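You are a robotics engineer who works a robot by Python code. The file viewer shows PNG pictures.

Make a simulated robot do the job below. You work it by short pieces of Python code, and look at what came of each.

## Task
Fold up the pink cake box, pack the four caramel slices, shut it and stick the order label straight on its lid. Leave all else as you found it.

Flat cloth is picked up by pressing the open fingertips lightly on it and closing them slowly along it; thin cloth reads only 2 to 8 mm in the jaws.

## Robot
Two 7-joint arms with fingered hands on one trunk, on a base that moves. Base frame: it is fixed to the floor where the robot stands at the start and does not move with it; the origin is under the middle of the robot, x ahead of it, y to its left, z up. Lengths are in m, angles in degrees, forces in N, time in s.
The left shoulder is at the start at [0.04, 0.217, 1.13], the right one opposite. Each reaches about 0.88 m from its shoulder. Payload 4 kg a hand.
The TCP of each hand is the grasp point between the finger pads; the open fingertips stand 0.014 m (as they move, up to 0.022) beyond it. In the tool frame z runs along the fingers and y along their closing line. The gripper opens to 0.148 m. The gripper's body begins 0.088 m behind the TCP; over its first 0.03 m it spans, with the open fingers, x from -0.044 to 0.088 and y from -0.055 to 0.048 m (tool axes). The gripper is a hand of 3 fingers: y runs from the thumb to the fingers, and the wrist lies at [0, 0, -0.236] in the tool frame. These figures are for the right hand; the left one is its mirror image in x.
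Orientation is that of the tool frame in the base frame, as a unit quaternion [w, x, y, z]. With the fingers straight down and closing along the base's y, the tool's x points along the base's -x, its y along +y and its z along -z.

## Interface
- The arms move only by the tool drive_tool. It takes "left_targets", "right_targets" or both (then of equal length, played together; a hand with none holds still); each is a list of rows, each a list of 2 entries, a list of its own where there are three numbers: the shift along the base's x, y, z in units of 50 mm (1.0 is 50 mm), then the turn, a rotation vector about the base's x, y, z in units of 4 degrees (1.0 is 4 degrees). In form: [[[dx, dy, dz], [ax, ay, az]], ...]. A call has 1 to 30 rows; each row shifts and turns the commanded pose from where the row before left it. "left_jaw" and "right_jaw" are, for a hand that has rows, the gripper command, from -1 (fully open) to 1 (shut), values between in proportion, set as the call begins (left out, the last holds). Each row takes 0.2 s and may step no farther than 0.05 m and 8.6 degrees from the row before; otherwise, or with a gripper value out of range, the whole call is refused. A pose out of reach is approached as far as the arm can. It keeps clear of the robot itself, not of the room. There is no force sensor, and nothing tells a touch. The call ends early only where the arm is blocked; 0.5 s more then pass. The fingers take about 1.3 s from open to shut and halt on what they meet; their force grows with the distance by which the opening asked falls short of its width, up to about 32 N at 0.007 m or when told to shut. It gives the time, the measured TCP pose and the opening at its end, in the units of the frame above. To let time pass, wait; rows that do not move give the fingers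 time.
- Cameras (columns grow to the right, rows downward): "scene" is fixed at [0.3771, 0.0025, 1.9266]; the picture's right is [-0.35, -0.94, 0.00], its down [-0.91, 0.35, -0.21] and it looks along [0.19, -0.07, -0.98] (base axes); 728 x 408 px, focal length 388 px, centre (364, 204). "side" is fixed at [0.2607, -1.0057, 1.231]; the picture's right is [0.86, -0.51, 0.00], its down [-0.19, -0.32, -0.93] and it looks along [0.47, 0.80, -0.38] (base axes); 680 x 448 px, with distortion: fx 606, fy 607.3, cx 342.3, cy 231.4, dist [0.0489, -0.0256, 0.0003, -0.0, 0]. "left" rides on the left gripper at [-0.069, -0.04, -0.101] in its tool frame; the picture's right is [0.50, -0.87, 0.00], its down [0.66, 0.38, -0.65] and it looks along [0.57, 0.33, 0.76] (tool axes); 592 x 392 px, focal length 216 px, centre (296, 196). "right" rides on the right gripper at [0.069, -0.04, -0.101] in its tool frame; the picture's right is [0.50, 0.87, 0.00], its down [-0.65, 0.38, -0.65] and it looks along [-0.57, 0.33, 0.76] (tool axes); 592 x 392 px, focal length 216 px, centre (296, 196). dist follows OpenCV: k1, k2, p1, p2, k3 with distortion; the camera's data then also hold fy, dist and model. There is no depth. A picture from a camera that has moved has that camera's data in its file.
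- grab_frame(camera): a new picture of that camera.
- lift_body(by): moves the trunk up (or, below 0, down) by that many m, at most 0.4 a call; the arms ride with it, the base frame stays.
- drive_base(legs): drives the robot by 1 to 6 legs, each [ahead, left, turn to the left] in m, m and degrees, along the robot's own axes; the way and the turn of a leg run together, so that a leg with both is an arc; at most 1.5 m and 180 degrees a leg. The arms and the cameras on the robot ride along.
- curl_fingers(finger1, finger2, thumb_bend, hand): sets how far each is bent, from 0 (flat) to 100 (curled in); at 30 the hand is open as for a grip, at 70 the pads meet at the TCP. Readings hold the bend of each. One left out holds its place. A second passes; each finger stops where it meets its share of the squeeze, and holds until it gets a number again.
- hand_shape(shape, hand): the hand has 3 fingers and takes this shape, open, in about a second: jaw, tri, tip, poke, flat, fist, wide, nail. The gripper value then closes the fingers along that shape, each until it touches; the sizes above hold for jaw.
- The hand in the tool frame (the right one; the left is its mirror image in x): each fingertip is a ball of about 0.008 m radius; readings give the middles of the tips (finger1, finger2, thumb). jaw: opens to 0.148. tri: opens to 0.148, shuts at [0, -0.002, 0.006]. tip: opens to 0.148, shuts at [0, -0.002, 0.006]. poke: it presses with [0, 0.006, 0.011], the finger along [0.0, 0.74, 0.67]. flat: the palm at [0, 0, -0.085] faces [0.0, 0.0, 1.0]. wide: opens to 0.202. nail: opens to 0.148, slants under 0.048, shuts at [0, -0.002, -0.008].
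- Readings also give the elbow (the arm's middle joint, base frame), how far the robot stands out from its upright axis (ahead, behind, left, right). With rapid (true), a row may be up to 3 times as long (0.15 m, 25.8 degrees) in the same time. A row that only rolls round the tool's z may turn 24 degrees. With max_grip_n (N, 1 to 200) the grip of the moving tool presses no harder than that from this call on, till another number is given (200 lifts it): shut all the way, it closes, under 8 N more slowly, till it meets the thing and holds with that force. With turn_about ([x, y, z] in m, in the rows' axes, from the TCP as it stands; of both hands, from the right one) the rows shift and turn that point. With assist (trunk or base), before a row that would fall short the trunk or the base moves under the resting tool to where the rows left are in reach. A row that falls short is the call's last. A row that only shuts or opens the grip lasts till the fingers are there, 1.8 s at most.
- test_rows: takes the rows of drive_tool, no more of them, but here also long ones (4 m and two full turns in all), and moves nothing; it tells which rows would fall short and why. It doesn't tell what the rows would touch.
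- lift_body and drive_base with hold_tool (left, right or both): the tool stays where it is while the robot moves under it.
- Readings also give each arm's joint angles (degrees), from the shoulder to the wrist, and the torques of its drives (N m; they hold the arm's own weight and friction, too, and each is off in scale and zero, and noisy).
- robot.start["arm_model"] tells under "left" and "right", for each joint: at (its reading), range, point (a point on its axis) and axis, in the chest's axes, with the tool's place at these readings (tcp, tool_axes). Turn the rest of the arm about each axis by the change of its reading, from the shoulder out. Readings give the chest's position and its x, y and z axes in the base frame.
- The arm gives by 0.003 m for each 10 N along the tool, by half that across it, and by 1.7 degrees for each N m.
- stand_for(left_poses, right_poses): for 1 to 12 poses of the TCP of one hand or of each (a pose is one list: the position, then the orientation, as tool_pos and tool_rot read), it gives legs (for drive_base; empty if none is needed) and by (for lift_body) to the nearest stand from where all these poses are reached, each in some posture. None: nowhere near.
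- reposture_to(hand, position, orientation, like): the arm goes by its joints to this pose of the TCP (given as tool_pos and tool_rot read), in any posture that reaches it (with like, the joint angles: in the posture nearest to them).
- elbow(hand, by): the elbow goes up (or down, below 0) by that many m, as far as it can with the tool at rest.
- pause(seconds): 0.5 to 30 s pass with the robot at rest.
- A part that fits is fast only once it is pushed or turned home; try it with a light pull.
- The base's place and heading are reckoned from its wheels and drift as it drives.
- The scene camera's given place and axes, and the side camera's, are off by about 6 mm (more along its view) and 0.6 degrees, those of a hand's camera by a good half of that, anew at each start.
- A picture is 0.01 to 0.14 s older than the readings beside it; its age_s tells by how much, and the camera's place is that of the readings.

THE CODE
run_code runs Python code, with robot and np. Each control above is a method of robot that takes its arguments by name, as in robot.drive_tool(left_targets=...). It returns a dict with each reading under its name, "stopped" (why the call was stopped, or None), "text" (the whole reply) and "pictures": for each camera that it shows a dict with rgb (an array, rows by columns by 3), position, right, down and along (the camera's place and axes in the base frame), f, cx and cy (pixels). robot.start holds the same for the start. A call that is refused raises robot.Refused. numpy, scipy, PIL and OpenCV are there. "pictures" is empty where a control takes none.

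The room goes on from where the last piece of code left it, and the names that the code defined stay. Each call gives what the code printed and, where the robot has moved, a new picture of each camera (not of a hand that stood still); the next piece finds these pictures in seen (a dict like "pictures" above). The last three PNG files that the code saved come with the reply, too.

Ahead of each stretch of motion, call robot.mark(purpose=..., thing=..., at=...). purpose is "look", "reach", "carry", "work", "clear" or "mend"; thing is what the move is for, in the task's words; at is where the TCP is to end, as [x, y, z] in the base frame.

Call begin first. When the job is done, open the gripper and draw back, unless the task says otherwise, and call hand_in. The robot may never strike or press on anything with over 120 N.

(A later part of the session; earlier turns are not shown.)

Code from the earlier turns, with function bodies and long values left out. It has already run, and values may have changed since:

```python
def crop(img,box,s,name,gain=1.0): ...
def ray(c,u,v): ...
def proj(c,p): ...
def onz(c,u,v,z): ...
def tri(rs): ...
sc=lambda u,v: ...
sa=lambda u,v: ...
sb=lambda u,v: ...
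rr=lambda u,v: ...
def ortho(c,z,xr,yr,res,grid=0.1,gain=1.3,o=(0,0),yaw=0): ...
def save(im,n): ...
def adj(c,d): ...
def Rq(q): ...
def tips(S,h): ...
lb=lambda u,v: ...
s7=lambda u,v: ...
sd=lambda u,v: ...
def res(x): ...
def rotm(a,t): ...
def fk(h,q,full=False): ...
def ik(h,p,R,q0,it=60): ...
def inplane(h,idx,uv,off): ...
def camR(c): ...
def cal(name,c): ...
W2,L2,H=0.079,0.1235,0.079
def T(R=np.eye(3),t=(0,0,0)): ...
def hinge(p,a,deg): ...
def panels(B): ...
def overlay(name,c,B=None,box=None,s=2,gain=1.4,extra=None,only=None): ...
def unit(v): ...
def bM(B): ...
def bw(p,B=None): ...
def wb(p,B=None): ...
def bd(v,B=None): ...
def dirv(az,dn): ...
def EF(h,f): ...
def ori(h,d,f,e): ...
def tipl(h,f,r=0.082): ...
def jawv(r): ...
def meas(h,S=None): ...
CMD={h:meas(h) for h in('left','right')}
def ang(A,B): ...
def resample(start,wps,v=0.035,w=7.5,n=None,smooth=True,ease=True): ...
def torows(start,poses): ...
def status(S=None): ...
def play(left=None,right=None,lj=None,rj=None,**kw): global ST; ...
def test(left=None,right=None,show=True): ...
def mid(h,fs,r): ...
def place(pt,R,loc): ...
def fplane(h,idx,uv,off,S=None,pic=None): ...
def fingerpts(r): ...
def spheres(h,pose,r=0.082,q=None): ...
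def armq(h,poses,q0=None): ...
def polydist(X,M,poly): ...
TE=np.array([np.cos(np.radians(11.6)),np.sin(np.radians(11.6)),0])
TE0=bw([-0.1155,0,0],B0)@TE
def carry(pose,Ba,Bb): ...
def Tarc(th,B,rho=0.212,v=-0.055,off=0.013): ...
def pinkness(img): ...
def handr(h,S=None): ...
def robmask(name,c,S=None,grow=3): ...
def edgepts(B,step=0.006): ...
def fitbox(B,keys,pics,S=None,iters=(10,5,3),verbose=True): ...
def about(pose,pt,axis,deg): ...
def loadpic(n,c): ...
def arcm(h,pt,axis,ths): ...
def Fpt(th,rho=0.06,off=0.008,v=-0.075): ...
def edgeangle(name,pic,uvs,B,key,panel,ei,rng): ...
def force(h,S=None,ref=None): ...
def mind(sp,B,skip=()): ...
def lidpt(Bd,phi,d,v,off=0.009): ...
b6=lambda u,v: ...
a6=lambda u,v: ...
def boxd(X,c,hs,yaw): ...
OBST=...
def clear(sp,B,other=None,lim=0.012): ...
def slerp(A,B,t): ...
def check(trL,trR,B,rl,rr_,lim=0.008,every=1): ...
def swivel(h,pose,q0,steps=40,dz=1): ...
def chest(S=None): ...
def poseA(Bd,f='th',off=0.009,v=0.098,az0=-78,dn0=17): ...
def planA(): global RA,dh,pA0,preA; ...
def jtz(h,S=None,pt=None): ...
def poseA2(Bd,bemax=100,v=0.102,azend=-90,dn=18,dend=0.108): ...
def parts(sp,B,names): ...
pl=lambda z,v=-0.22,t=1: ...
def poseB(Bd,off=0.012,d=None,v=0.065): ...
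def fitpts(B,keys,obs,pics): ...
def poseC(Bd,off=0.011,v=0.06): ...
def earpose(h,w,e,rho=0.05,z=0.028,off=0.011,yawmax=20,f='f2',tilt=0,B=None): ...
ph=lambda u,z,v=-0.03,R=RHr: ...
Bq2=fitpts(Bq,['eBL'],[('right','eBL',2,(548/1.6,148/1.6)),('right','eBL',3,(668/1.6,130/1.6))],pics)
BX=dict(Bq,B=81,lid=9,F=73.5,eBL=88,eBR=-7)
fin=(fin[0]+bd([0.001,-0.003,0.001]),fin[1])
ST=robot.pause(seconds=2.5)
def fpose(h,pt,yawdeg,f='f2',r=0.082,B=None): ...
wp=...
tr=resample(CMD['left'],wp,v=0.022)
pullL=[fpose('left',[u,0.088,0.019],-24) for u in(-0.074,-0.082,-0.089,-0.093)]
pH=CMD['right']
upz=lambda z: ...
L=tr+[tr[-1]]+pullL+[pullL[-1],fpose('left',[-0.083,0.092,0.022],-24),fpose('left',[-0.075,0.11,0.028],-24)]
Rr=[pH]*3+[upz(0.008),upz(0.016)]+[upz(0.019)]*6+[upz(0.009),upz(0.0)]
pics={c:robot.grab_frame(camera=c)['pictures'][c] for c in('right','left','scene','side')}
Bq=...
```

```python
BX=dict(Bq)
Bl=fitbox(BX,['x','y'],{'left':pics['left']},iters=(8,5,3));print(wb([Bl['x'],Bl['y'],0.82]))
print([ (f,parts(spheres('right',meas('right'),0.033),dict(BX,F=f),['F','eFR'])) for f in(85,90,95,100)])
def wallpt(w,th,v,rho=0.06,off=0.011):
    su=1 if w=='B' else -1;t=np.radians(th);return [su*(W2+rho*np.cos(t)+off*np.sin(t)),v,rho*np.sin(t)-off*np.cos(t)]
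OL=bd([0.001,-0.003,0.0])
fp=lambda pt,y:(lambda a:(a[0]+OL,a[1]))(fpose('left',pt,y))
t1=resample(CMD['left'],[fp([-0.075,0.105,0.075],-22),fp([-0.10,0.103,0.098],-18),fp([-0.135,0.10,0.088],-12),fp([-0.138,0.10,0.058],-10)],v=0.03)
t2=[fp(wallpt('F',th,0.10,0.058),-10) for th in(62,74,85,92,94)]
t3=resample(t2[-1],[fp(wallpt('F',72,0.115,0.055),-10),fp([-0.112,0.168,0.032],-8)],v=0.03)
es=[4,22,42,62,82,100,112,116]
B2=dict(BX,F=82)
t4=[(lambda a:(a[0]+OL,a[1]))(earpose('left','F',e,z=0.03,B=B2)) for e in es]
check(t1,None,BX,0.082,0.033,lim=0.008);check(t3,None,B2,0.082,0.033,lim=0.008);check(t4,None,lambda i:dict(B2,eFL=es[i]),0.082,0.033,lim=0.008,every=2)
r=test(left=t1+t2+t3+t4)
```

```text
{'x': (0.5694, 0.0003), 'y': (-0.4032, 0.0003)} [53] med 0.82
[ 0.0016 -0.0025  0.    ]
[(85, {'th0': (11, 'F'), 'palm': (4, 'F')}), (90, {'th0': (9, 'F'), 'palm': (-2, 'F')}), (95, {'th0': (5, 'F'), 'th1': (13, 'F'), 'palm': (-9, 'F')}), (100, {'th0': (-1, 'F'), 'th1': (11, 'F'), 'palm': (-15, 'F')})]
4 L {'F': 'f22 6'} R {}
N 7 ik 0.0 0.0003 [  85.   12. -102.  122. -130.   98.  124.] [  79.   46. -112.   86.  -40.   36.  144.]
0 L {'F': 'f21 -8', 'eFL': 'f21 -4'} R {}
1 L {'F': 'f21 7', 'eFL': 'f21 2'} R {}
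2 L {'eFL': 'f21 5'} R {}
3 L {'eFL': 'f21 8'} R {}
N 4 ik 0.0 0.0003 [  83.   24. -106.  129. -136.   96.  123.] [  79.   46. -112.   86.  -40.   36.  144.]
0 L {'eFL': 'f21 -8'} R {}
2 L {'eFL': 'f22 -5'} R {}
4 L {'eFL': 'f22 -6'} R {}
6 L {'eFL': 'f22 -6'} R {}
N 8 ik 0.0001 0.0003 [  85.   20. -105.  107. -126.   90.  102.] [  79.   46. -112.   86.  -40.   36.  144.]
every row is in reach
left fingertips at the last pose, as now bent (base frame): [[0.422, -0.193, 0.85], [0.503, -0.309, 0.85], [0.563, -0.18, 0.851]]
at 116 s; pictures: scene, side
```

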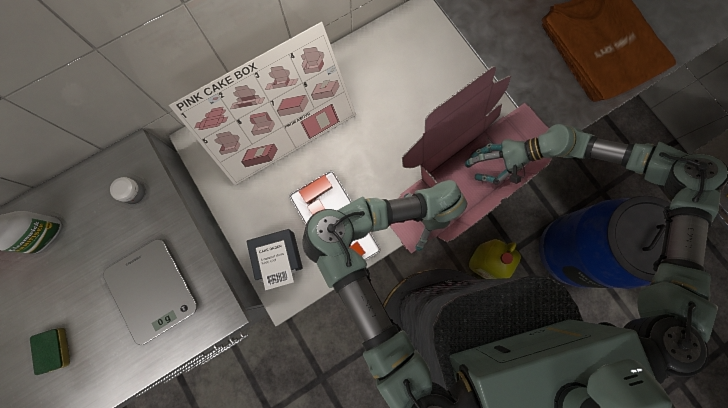

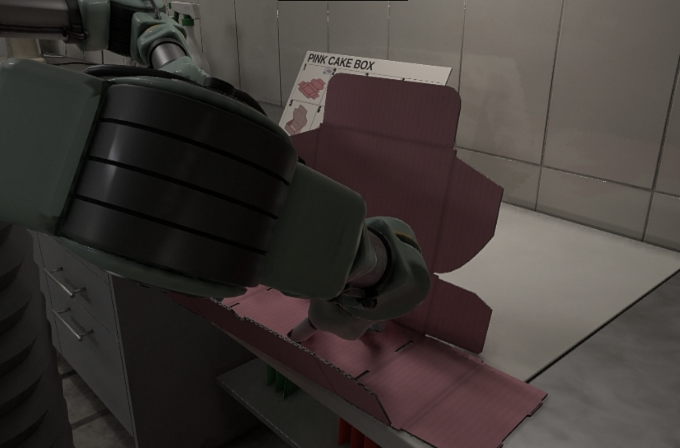

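```python
t2=[fp(wallpt('F',th,0.10,0.058),-10) for th in(60,70,79,85,86)]
t3=resample(t2[-1],[fp(wallpt('F',68,0.112,0.055),-10),fp([-0.116,0.168,0.032],-8)],v=0.03)
robot.mark(purpose='mend',thing='pink cake box, stand the front wall up again',at=list(t2[-1][0]))
play(left=t1+t2+t3);status()
pics={c:robot.grab_frame(camera=c)['pictures'][c] for c in('right','left','scene','side')}
Bq=fitbox(dict(BX,F=78),['x','y','yaw','B','lid','F'],{c:pics[c] for c in('scene','side','left')},iters=(10,5,3))
save(overlay('left',pics['left'],Bq,None,1.6,gain=1.8),'b.png')
```

```text
t 120.0 stopped: None
left pos [ 0.3936 -0.1964  0.8586] err mm [-1.2  0.7  0.6] deg 0.4 open 0.1476 bend [30.0, 30.0, 30.0] 
   q [83.7, 22.9, -106.5, 131.2, -136.2, 96.2, 126.0] tq [14.37, -0.67, 5.88, 2.48, 0.16, -0.12, 0.03] 
   tips(box) [[-0.1689, 0.2972, 0.033], [-0.1164, 0.1664, 0.0331], [-0.0287, 0.2782, 0.0332]]
right pos [ 0.5851 -0.4186  0.8481] err mm [-1.2  3.9 10.4] deg 0.6 open 0.05 bend [57.0, 57.0, 56.0] 
   q [79.4, 46.8, -112.6, 87.6, -40.0, 35.2, 145.0] tq [7.81, 1.58, -1.39, -0.94, -1.83, -1.13, -0.33] 
   tips(box) [[0.0271, -0.0019, 0.0498], [0.0322, -0.0413, 0.0109], [-0.0154, -0.0106, 0.0114]]
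{'x': (0.5678, 0.0002), 'y': (-0.4008, 0.0002), 'yaw': (16.9, 0.0), 'B': (72.7, 0.4), 'lid': (5.9, 0.6), 'F': (78.2, 0.3)} [234, 193, 81] med 0.60
at 120 s; pictures: scene, left, side, b.png
```

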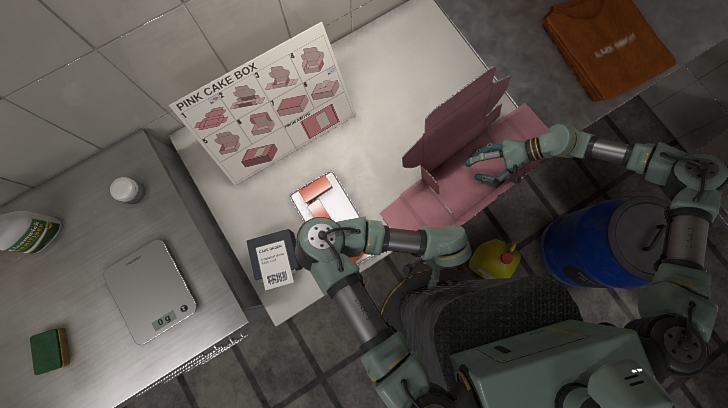

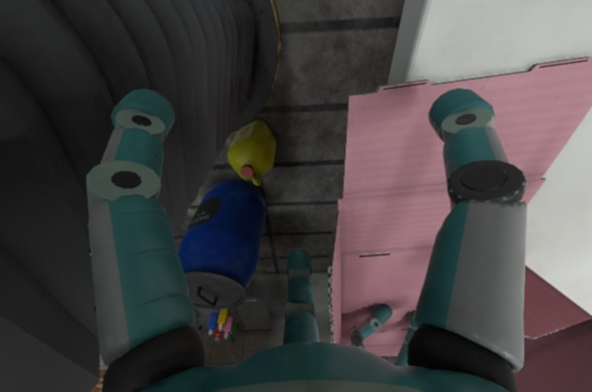

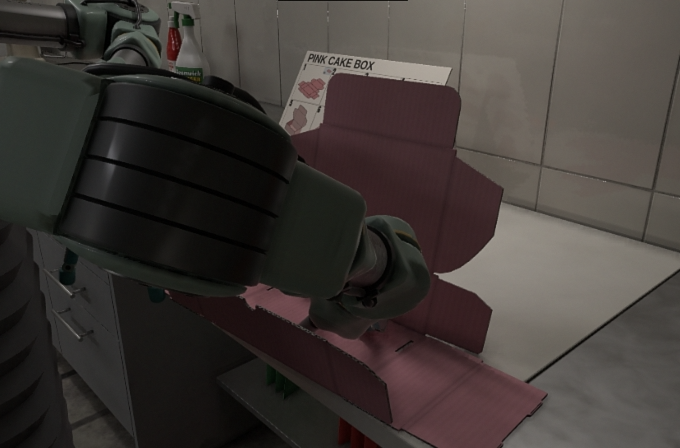

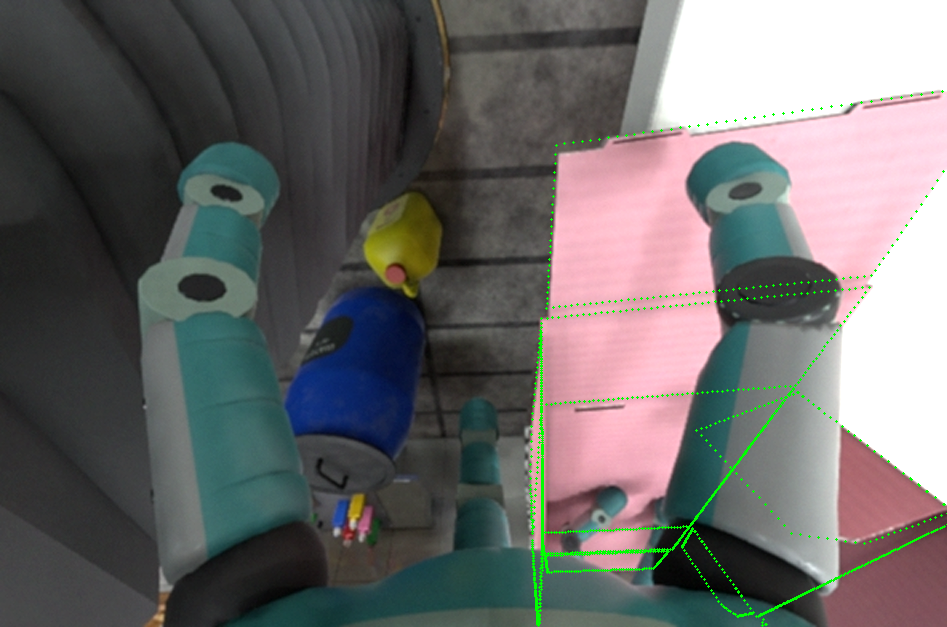

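```python
BX=dict(Bq);B2=dict(BX,F=82)
es=[0,18,38,58,78,98,112,120]
ep=lambda e,off=0.011,rho=0.05:(lambda a:(a[0]+OL,a[1]))(earpose('left','F',e,rho=rho,z=0.03,B=B2,off=off))
t4=[ep(e) for e in es];t5=[ep(112),ep(98),ep(85,0.014),ep(76,0.022)]
robot.mark(purpose='work',thing='pink cake box, fold the left front ear in',at=list(t4[-1][0]))
play(left=t4+[t4[-1]]*2+t5);status()
pics={c:robot.grab_frame(camera=c)['pictures'][c] for c in('right','left','scene','side')}
Bq=fitbox(dict(BX,F=80,eFL=80),['x','y','yaw','B','lid','F'],{c:pics[c] for c in('scene','side','left')},iters=(10,5,3))
save(overlay('left',pics['left'],Bq,None,2,gain=1.8),'b.png')
```

```text
t 123.3 stopped: None
left pos [ 0.4653 -0.1855  0.8554] err mm [-2.5  2.9 -0.6] deg 0.3 open 0.1476 bend [30.0, 30.0, 30.0] 
   q [85.6, 26.6, -106.0, 119.1, -129.9, 91.3, 115.7] tq [15.99, -0.2, 5.57, 0.59, 0.23, -0.13, -0.06] 
   tips(box) [[-0.1035, 0.2806, 0.0291], [-0.041, 0.1542, 0.0304], [0.0377, 0.2725, 0.0301]]
right pos [ 0.585  -0.4186  0.8482] err mm [-1.3  3.9 10.5] deg 0.5 open 0.0497 bend [57.0, 56.0, 57.0] 
   q [79.6, 46.9, -112.7, 87.8, -40.1, 35.1, 145.1] tq [7.58, 1.12, -1.4, -0.95, -1.75, -0.99, -0.27] 
   tips(box) [[0.0261, -0.0019, 0.0499], [0.0334, -0.0431, 0.0111], [-0.0148, -0.0113, 0.0123]]
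{'x': (0.5672, 0.0002), 'y': (-0.4012, 0.0003), 'yaw': (17.2, 0.1), 'B': (70.7, 0.6), 'lid': (8.3, 0.9), 'F': (77.6, 0.4)} [234, 192, 69] med 0.62
at 123 s; pictures: scene, left, side, b.png
```

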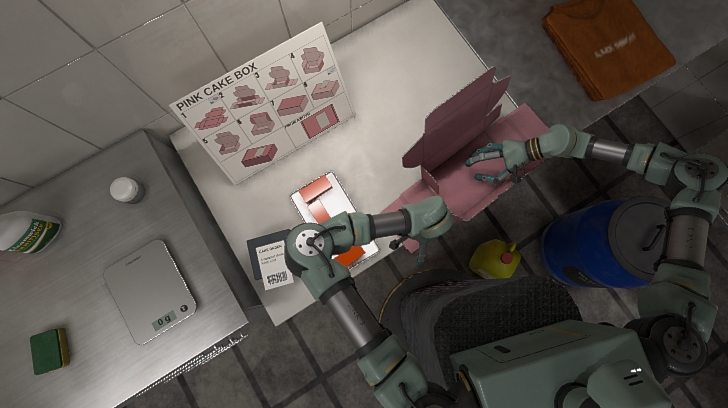

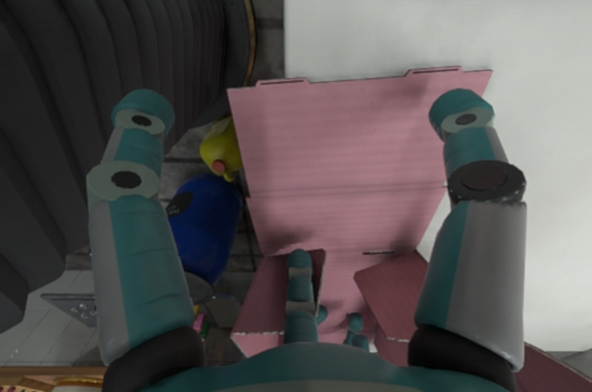

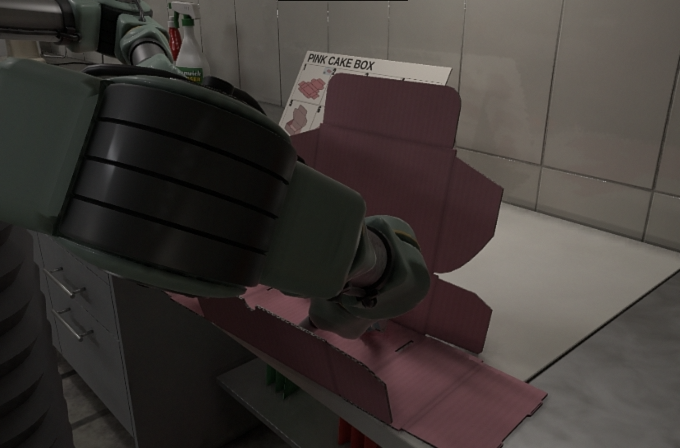

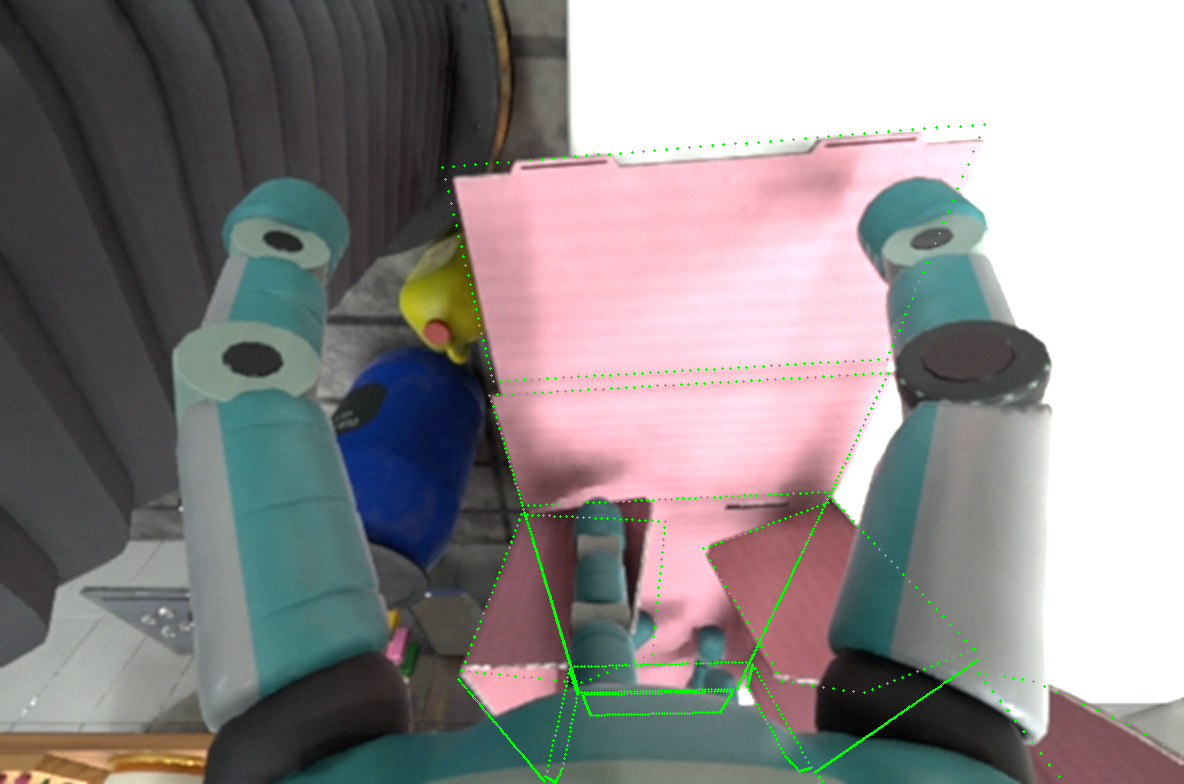

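```python
BX=dict(Bq);B2=dict(BX,F=74)
es=[92,112,130,145,156,163]
t4=[ep(e) for e in es];t5=[ep(152),ep(135),ep(116),ep(98),ep(84,0.016),ep(74,0.022)]
check(t4,None,lambda i:dict(B2,eFL=es[i],eBL=89),0.082,0.033,lim=0.008)
robot.mark(purpose='work',thing='pink cake box, fold the left front ear in',at=list(t4[-1][0]))
play(left=t4+[t4[-1]]*3+t5);status()
pics={c:robot.grab_frame(camera=c)['pictures'][c] for c in('right','left','scene','side')}
Bq=fitbox(dict(BX,F=72,eFL=90),['x','y','yaw','B','lid','F'],{c:pics[c] for c in('scene','side','left')},iters=(10,5,3))
save(overlay('left',pics['left'],Bq,None,2,gain=1.8),'b.png')
```

```text
0 L {'eFL': 'f22 -6'} R {}
1 L {'eFL': 'f22 -7'} R {}
2 L {'eFL': 'f22 -6'} R {}
3 L {'eFL': 'f22 -6'} R {}
4 L {'eFL': 'f22 -5'} R {}
5 L {'eFL': 'f22 -4'} R {}
N 6 ik 0.0001 0.0002 [  86.   13. -106.  103. -123.   89.   98.] [  79.   46. -112.   86.  -40.   36.  144.]
t 126.9 stopped: None
left pos [ 0.4581 -0.1875  0.8576] err mm [-1.4  2.3  1.6] deg 0.3 open 0.1476 bend [30.0, 30.0, 30.0] 
   q [84.9, 26.6, -105.3, 120.5, -131.1, 92.6, 117.5] tq [16.14, 0.27, 5.83, 1.33, 0.2, -0.15, -0.16] 
   tips(box) [[-0.1091, 0.2808, 0.0315], [-0.0459, 0.1548, 0.0325], [0.0322, 0.2735, 0.0323]]
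right pos [ 0.5849 -0.4185  0.8482] err mm [-1.4  4.  10.5] deg 0.5 open 0.0497 bend [57.0, 56.0, 57.0] 
   q [79.5, 46.9, -112.7, 87.8, -40.1, 35.2, 144.9] tq [7.85, 1.18, -1.06, -1.62, -1.76, -1.08, -0.17] 
   tips(box) [[0.0267, -0.0017, 0.0498], [0.0338, -0.043, 0.0111], [-0.0142, -0.0109, 0.0123]]
{'x': (0.5677, 0.0002), 'y': (-0.4, 0.0003), 'yaw': (17.0, 0.1), 'B': (71.3, 0.7), 'lid': (7.7, 0.9), 'F': (71.2, 0.3)} [238, 190, 66] med 0.67
at 127 s; pictures: scene, left, side, b.png
```

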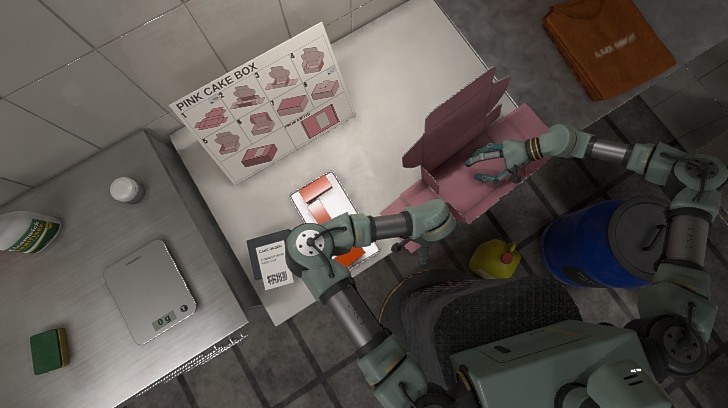

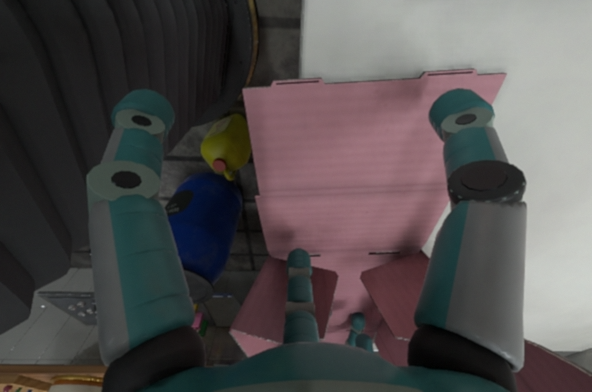

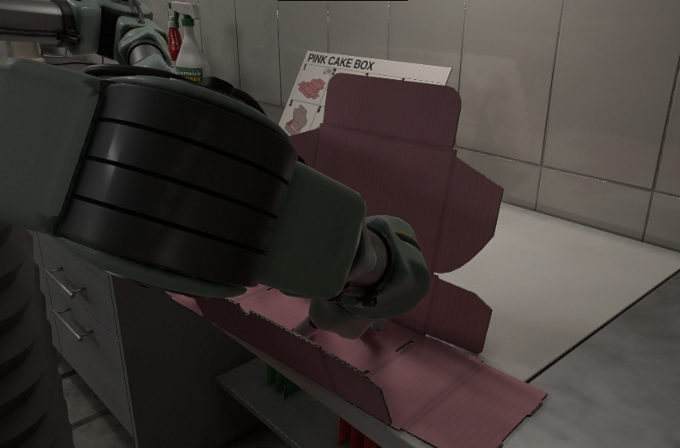

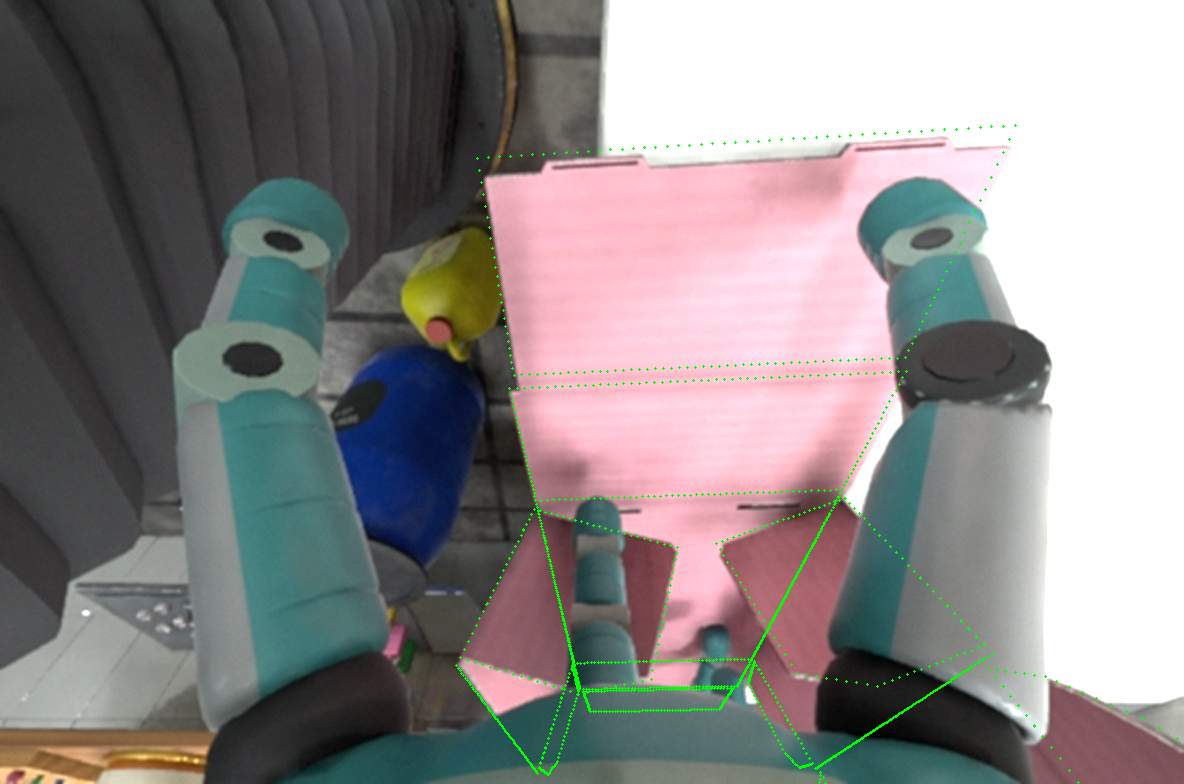

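```python
BX=dict(Bq,eFL=89,eBL=89)
t1=resample(CMD['left'],[fp([-0.10,0.158,0.045],-6),fp([-0.128,0.135,0.055],-10),fp([-0.126,0.10,0.056],-10)],v=0.032)
t2=[fp(wallpt('F',th,0.10,0.058),-10) for th in(70,79,85,87)]
def lp(Bd,d,v,off,lid=9): return wb(lidpt(Bd,lid,d,v,off))
bk=[fp(lp(b,0.155,0.16,0.016),-25) for b in(64,72,80,87,91)]
t3=resample(t2[-1],[fp(wallpt('F',72,0.10,0.06),-10),fp([-0.112,0.125,0.105],-10),fp([0.0,0.19,0.14],-12),fp([0.10,0.215,0.15],-20),fp([0.15,0.205,0.145],-25),bk[0]],v=0.042)
t5=[fp(lp(b,0.155,v,0.018),-25) for b,v in((84,0.16),(76,0.172),(73,0.205))]
check(t1,None,BX,0.082,0.033);check(t3,None,dict(BX,F=78),0.082,0.033);Bs=[71,72,80,87,91];check(bk,None,lambda i:dict(BX,B=Bs[i],lid=9),0.082,0.033)
print(parts(spheres('right',meas('right'),0.033),dict(BX,B=92,lid=12),['B','lid','fR','eBR']))
r=test(left=t1+t2+t3+bk[1:]+t5)
```

```text
3 L {'F': 'f21 6'} R {}
4 L {'F': 'f21 7'} R {}
N 5 ik 0.0 0.0002 [  86.   13. -103.  120. -129.   96.  121.] [  79.   46. -112.   86.  -40.   36.  144.]
0 L {'F': 'f22 -4'} R {}
1 L {'F': 'f22 2', 'eFL': 'f22 6'} R {}
N 12 ik 0.0002 0.0002 [  98.   24. -107.   71. -107.   96.   43.] [  79.   46. -112.   86.  -40.   36.  144.]
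1 L {'fL': 'f20 3'} R {}
2 L {'fL': 'f22 5'} R {}
3 L {'fL': 'f22 5'} R {}
4 L {'fL': 'f22 5'} R {}
N 5 ik 0.0002 0.0002 [ 102.   28. -107.   90. -108.   95.   58.] [  79.   46. -112.   86.  -40.   36.  144.]
{}
every row is in reach
left fingertips at the last pose, as now bent (base frame): [[0.58, -0.035, 0.968], [0.633, -0.167, 0.968], [0.72, -0.055, 0.968]]
at 127 s; pictures: scene, side
```

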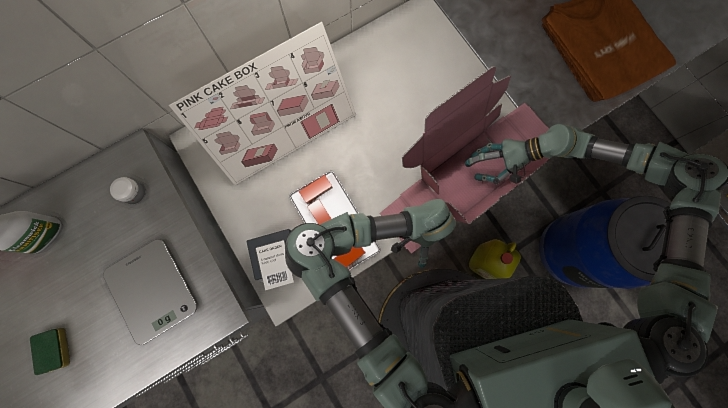

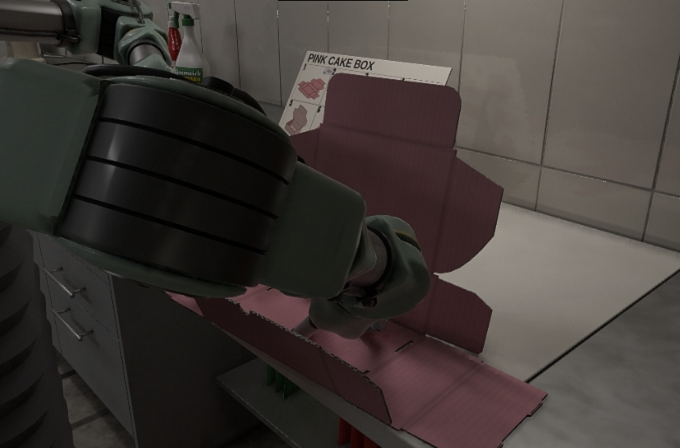

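```python
bk=[fp(lp(b,0.155,0.16,0.011),-25) for b in(63,72,81,89,95,97)]
t3=resample(t2[-1],[fp(wallpt('F',72,0.10,0.06),-10),fp([-0.112,0.125,0.105],-10),fp([0.0,0.19,0.14],-12),fp([0.10,0.215,0.15],-20),fp([0.15,0.205,0.145],-25),bk[0]],v=0.042)
t5=[fp(lp(b,0.155,v,0.014),-25) for b,v in((90,0.16),(82,0.16),(76,0.17),(74,0.21))]
robot.mark(purpose='work',thing='pink cake box, stand the front and back walls upright',at=list(bk[-1][0]))
play(left=t1+t2+t3+bk[1:]+t5);status()
pics={c:robot.grab_frame(camera=c)['pictures'][c] for c in('right','left','scene','side')}
Bq=fitbox(dict(BX,F=78,B=80,lid=9,fL=5),['x','y','yaw','B','lid','F','fL'],{c:pics[c] for c in('scene','side','left')},iters=(10,5,3))
```

```text
t 133.5 stopped: None
left pos [ 0.6381 -0.0819  0.9756] err mm [-0.1  2.4  0.9] deg 0.3 open 0.1472 bend [30.0, 30.0, 30.0] 
   q [101.2, 34.3, -106.8, 87.8, -109.6, 95.9, 49.3] tq [18.65, -1.52, 6.1, -0.48, 0.0, -0.12, 0.03] 
   tips(box) [[0.1132, 0.3502, 0.1496], [0.1253, 0.2097, 0.1505], [0.2418, 0.2912, 0.1503]]
right pos [ 0.5849 -0.4185  0.8483] err mm [-1.4  4.  10.6] deg 0.7 open 0.0481 bend [57.0, 56.0, 57.0] 
   q [79.1, 46.8, -112.5, 87.4, -40.1, 35.4, 144.5] tq [7.62, 1.92, -1.1, -1.71, -1.76, -1.26, -0.25] 
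   tips(box) [[0.0258, -0.0026, 0.05], [0.0332, -0.0437, 0.0111], [-0.0151, -0.012, 0.0125]]
{'x': (0.5674, 0.0002), 'y': (-0.4, 0.0003), 'yaw': (17.1, 0.1), 'B': (78.3, 0.4), 'lid': (16.7, 0.6), 'F': (79.3, 0.4), 'fL': (24.7, 1.7)} [300, 182, 229] med 0.48
at 134 s; pictures: scene, left, side
```

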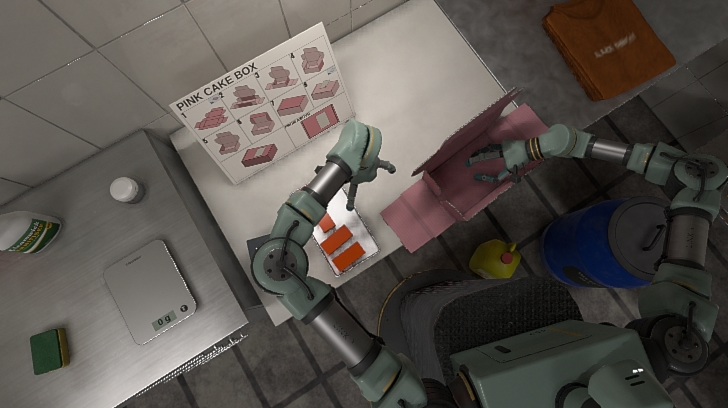

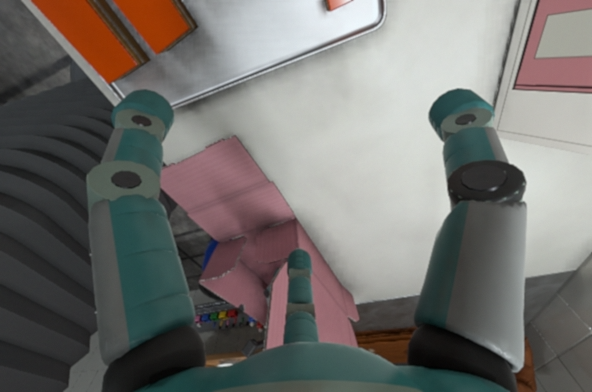

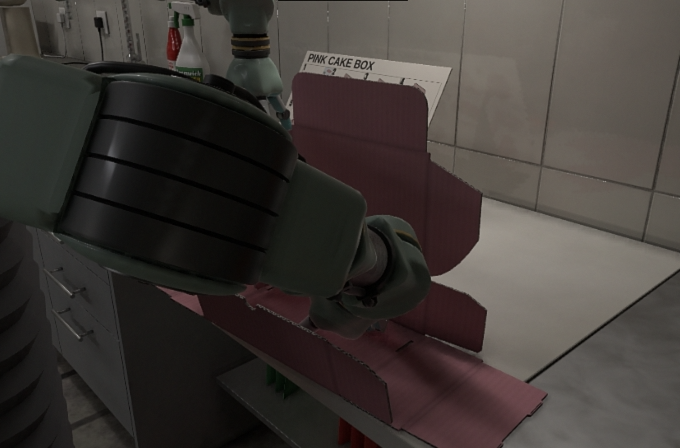

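```python
save(np.concatenate([overlay('left',pics['left'],None,(150,130,370,350),4,gain=1.8),overlay('left',pics['left'],Bq,(150,130,370,350),4,gain=1.8)],1),'a.png')
save(np.concatenate([overlay('scene',pics['scene'],None,(370,80,560,260),4,gain=1.5),overlay('scene',pics['scene'],Bq,(370,80,560,260),4,gain=1.5)],1),'b.png')
print(np.round(wb(panels(Bq)['fL'][0],Bq),3))
```

```text
[[0.095 0.113 0.08 ]
 [0.085 0.132 0.089]
 [0.075 0.151 0.104]
 [0.067 0.165 0.125]
 [0.06  0.176 0.147]
 [0.055 0.176 0.198]
 [0.082 0.112 0.225]]
at 134 s; pictures: a.png, b.png
```

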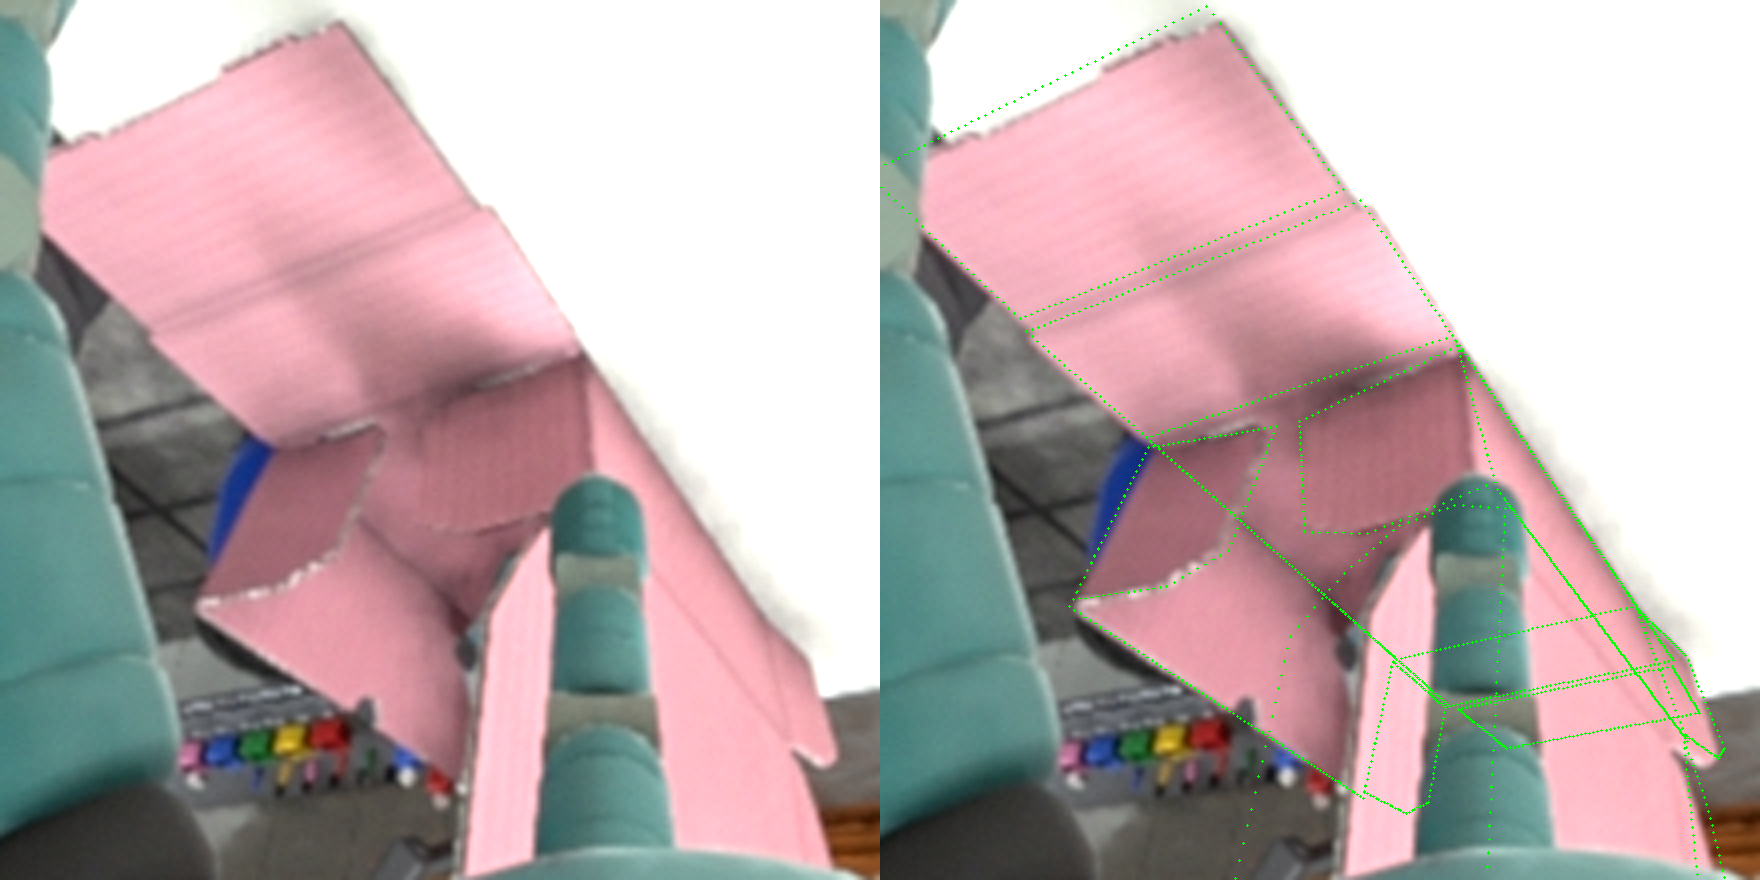

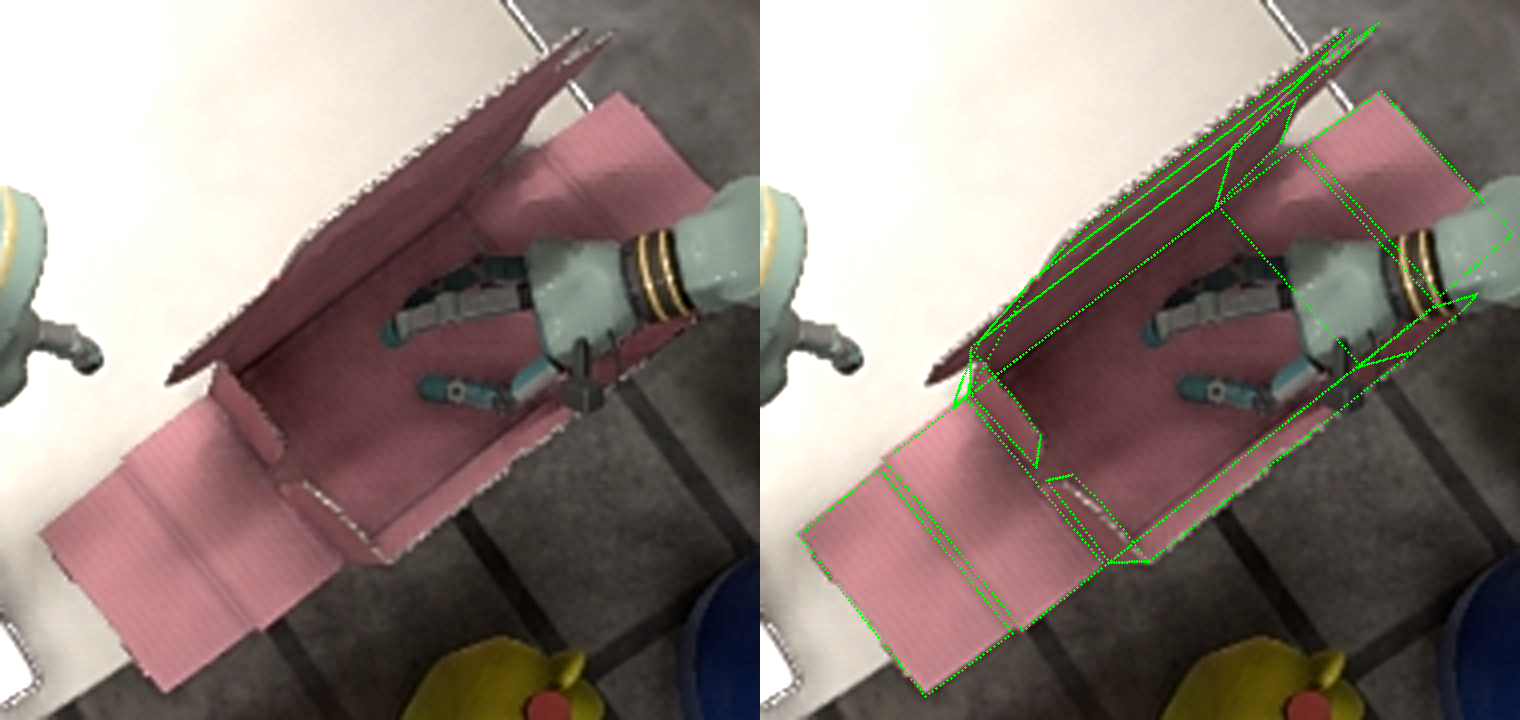

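```python
Bq=fitbox(dict(BX,F=78,B=81,lid=11,fL=3),['x','y','yaw','B','lid','F'],{c:pics[c] for c in('scene','side')},iters=(5,3))
s4=lambda u,v:(370+u/4,80+v/4);l4=lambda u,v:(150+u/4,130+v/4)
Bq=fitpts(Bq,['fL','eFL','eBL'],[('scene','fL',5,s4(167,384)),('scene','eFL',3,s4(302,481)),('scene','eBL',2,s4(283,433))],pics)
save(overlay('scene',pics['scene'],Bq,(370,80,560,260),4,gain=1.5),'b.png')
print(np.round(wb(panels(Bq)['fL'][0],Bq),3)[:,0])
```

```text
{'x': (0.5672, 0.0002), 'y': (-0.3992, 0.0003), 'yaw': (17.1, 0.1), 'B': (82.9, 0.7), 'lid': (10.5, 1.0), 'F': (79.0, 0.5)} [273, 188] med 0.50
{'fL': 4.6, 'eFL': 81.2, 'eBL': 92.9} res [ 3.4 -3.2  8.   7.4  1.6  1.9]
[0.089 0.086 0.084 0.081 0.079 0.076 0.08 ]
at 134 s; pictures: b.png
```

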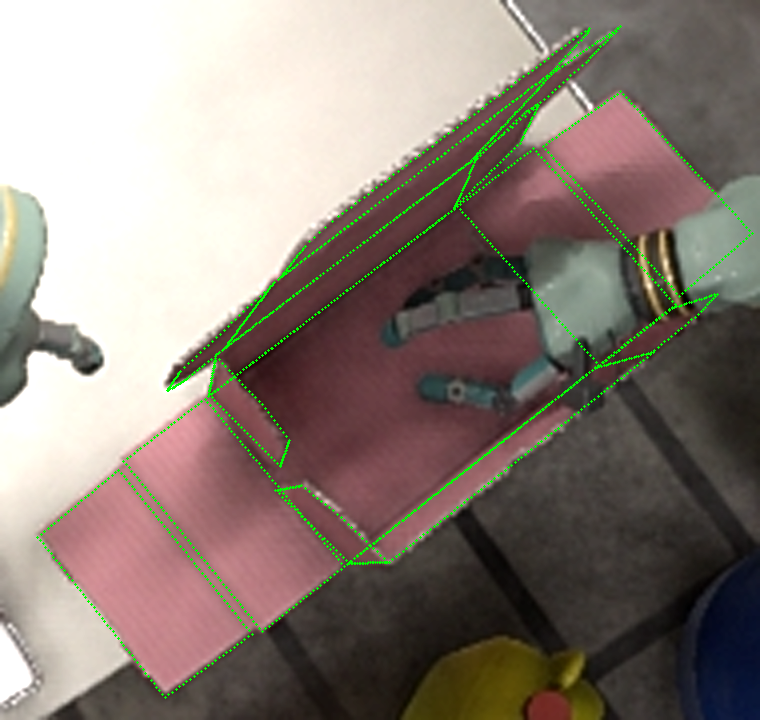

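```python
BX=dict(Bq,fL=3,B=82)
rS=0.053;OFF={'left':np.array([0.001,-0.003,0.0]),'right':np.array([0.001,-0.002,0.0])}
def spose(h,pt,az,dn,f='th',r=None):
    s=1 if h=='left' else -1;d=dirv(-s*az,dn);e=np.array([-np.cos(np.radians(az))*np.sin(np.radians(dn)),s*np.sin(np.radians(az))*np.sin(np.radians(dn)),-np.cos(np.radians(dn))])
    return place(bw(np.array([pt[0],s*pt[1],pt[2]])+OFF[h]),ori(h,bd(d),f,bd(e)),tipl(h,f,r or rS))
def sidept(sig,rho,u,off=0.010):
    t=np.radians(sig);return [u,L2+rho*np.cos(t)+off*np.sin(t),rho*np.sin(t)-off*np.cos(t)]
sc0=spose('left',[-0.061,0.262,-0.021],80,13)
p0,R0=CMD['left'];Rs_=sc0[1]
pre=spose('left',[-0.071,0.318,-0.019],80,13)
w1=(bw([0.03,0.30,0.16]),slerp(R0,Rs_,0.45));w2=(pre[0]+bd([0.0,0.0,0.06]),slerp(R0,Rs_,0.92))
trA=resample(CMD['left'],[w1,w2,pre],w=8)+resample(pre,[sc0],n=3)
check(trA,None,BX,lambda i:max(rS,0.082-0.006*i),0.033,lim=0.01)
sig=[0,8,18,30,42,54,66,77,85,90];us=[-0.061,-0.058,-0.048,-0.036,-0.024,-0.012,-0.004,0,0,0]
R1=[spose('left',sidept(s_,0.138,u),80+10*min(1,s_/60),13+s_/30) for s_,u in zip(sig,us)]
check(R1,None,lambda i:dict(BX,oL=sig[i]),rS,0.033,lim=0.008)
r=test(left=trA+R1)
```

```text
12 L {'tray': 'th1 25'} R {}
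18 L {'iL': 'th2 9'} R {}
19 L {'iL': 'th1 10', 'table': 'th2 8'} R {}
N 20 ik 0.0003 0.0003 [ 20.  60. -72. 124. -76. -11. 120.] [  78.   46. -112.   86.  -40.   36.  144.]
0 L {'iL': 'th1 -1', 'table': 'th2 8'} R {}
1 L {'iL': 'th2 -2', 'table': 'th2 8'} R {}
2 L {'iL': 'th2 -2'} R {}
3 L {'iL': 'th2 -3'} R {}
4 L {'iL': 'th2 -4'} R {}
5 L {'iL': 'th2 -5'} R {}
6 L {'iL': 'th2 -6'} R {}
7 L {'iL': 'th2 -6'} R {}
8 L {'iL': 'th2 -7'} R {}
9 L {'iL': 'th2 -7'} R {}
N 10 ik 0.0003 0.0003 [  87.   45. -113.  124.  -25.  -16.  110.] [  78.   46. -112.   86.  -40.   36.  144.]
every row is in reach
left fingertips at the last pose, as now bent (base frame): [[0.468, -0.319, 1.049], [0.604, -0.277, 1.049], [0.526, -0.265, 0.931]]
at 134 s; pictures: scene, side
```

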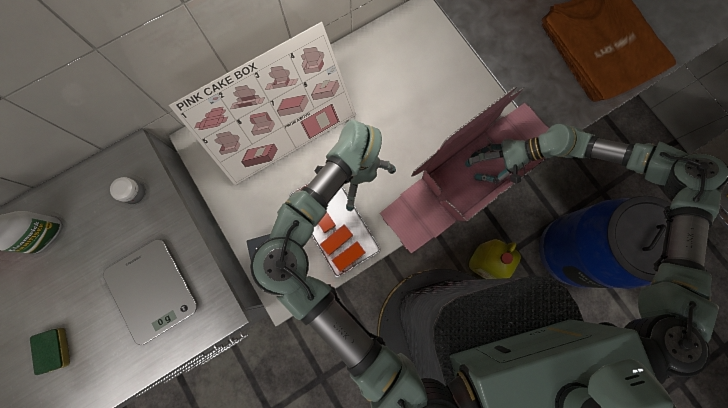

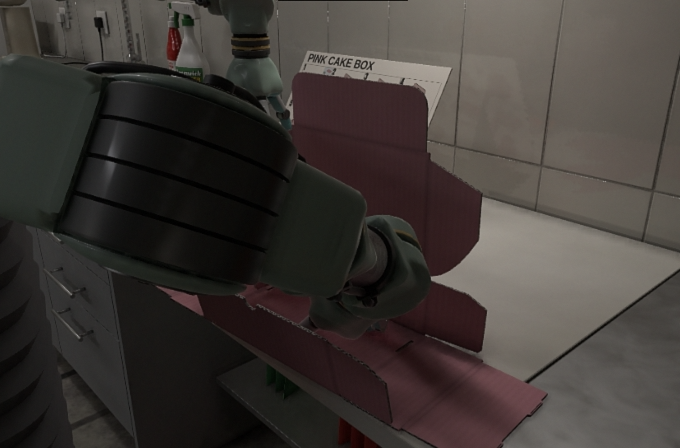

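```python
OBST['counter']=lambda X:boxd(X,[0.633,0.866,0.5],[0.35,0.5,0.425],11.6)
check(trA[8:],None,BX,rS,0.033,lim=0.005)
robot.mark(purpose='reach',thing='pink cake box, under the left side panel',at=list(sc0[0]))
play(left=trA,lj=jawv(rS));status();print(ST['left_elbow'])
```

```text
4 L {'tray': 'th1 25'} R {}
N 12 ik 0.0003 0.0003 [ 20.  60. -72. 124. -76. -11. 121.] [  78.   46. -112.   86.  -40.   36.  144.]
t 138.4 stopped: None
left pos [ 0.4353 -0.172   0.852 ] err mm [-1.   2.8  0. ] deg 0.2 open 0.0897 bend [46.0, 46.0, 45.0] 
   q [10.6, 58.8, -60.2, 125.0, -53.7, -4.7, 93.4] tq [6.7, 8.74, 3.38, 4.58, 0.09, -0.33, -0.05] 
   tips(box) [[-0.1016, 0.2358, 0.056], [-0.0128, 0.2532, 0.0555], [-0.0599, 0.2623, -0.0204]]
right pos [ 0.5857 -0.418   0.8487] err mm [-0.6  4.5 11. ] deg 0.4 open 0.0515 bend [57.0, 57.0, 56.0] 
   q [79.4, 46.7, -112.6, 87.5, -40.1, 35.1, 144.9] tq [6.9, 1.81, -1.0, -1.05, -1.61, -0.7, -0.28] 
   tips(box) [[0.027, -0.0032, 0.0503], [0.0332, -0.0443, 0.0117], [-0.0159, -0.0134, 0.0122]]
[0.2106, 0.2712, 0.9942]
at 138 s; pictures: scene, right, left, side
```

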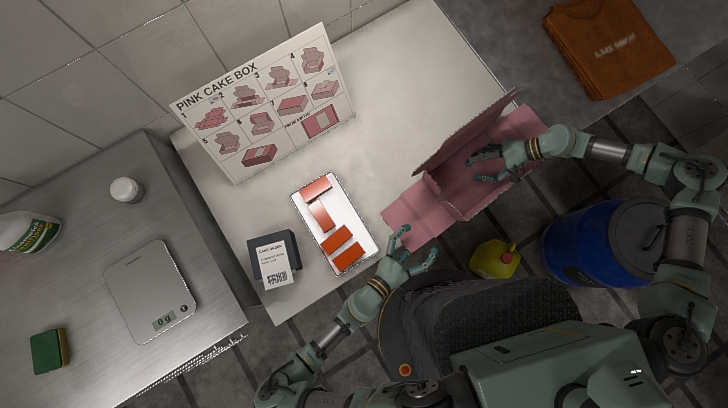

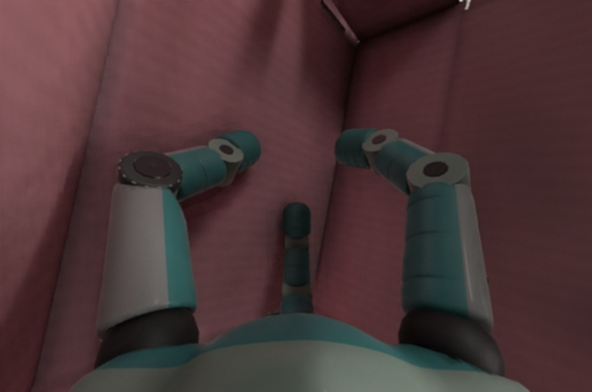

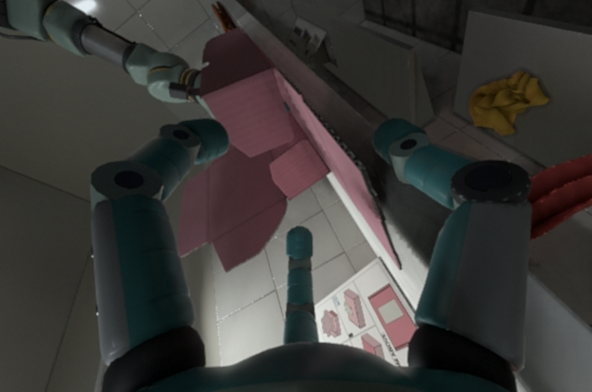

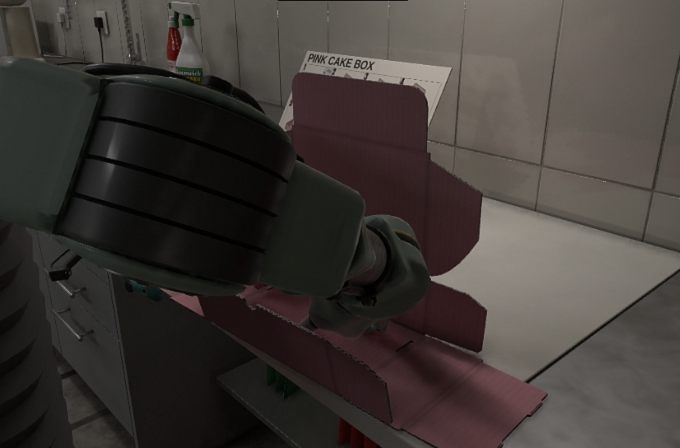

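```python
sig=[0,7,16,27,38,49,60,70,79,85,88];us=[-0.061,-0.058,-0.05,-0.04,-0.03,-0.02,-0.011,-0.005,0,0,0]
R1=[spose('left',sidept(s_,0.136,u,0.0115),80+10*min(1,s_/70),13+s_/22) for s_,u in zip(sig,us)]
r=test(left=R1)
robot.mark(purpose='work',thing='pink cake box, fold the left side wall up',at=list(R1[-1][0]))
play(left=R1);status();print(ST['left_elbow'])
```

```text
every row is in reach
left fingertips at the last pose, as now bent (base frame): [[0.489, -0.302, 1.032], [0.576, -0.276, 1.032], [0.526, -0.267, 0.956]]
t 141.6 stopped: None
left pos [ 0.5295 -0.2753  1.008 ] err mm [-1.2  2.3  0. ] deg 0.5 open 0.0891 bend [46.0, 46.0, 46.0] 
   q [85.6, 47.5, -110.3, 125.9, -9.6, -15.1, 94.1] tq [14.9, -1.38, 6.35, 2.02, -0.04, -0.38, 0.07] 
   tips(box) [[-0.0451, 0.1154, 0.2107], [0.0454, 0.1169, 0.211], [0.0012, 0.1397, 0.1362]]
right pos [ 0.5853 -0.4183  0.8488] err mm [-1.   4.2 11.1] deg 0.6 open 0.0492 bend [57.0, 56.0, 57.0] 
   q [79.3, 46.8, -112.6, 87.4, -40.1, 35.4, 144.7] tq [7.74, 1.53, -0.61, -1.57, -1.73, -0.95, -0.17] 
   tips(box) [[0.0266, -0.0034, 0.0505], [0.0333, -0.0441, 0.0117], [-0.0146, -0.0131, 0.013]]
[0.4145, 0.2, 1.1692]
at 142 s; pictures: scene, left, side
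```

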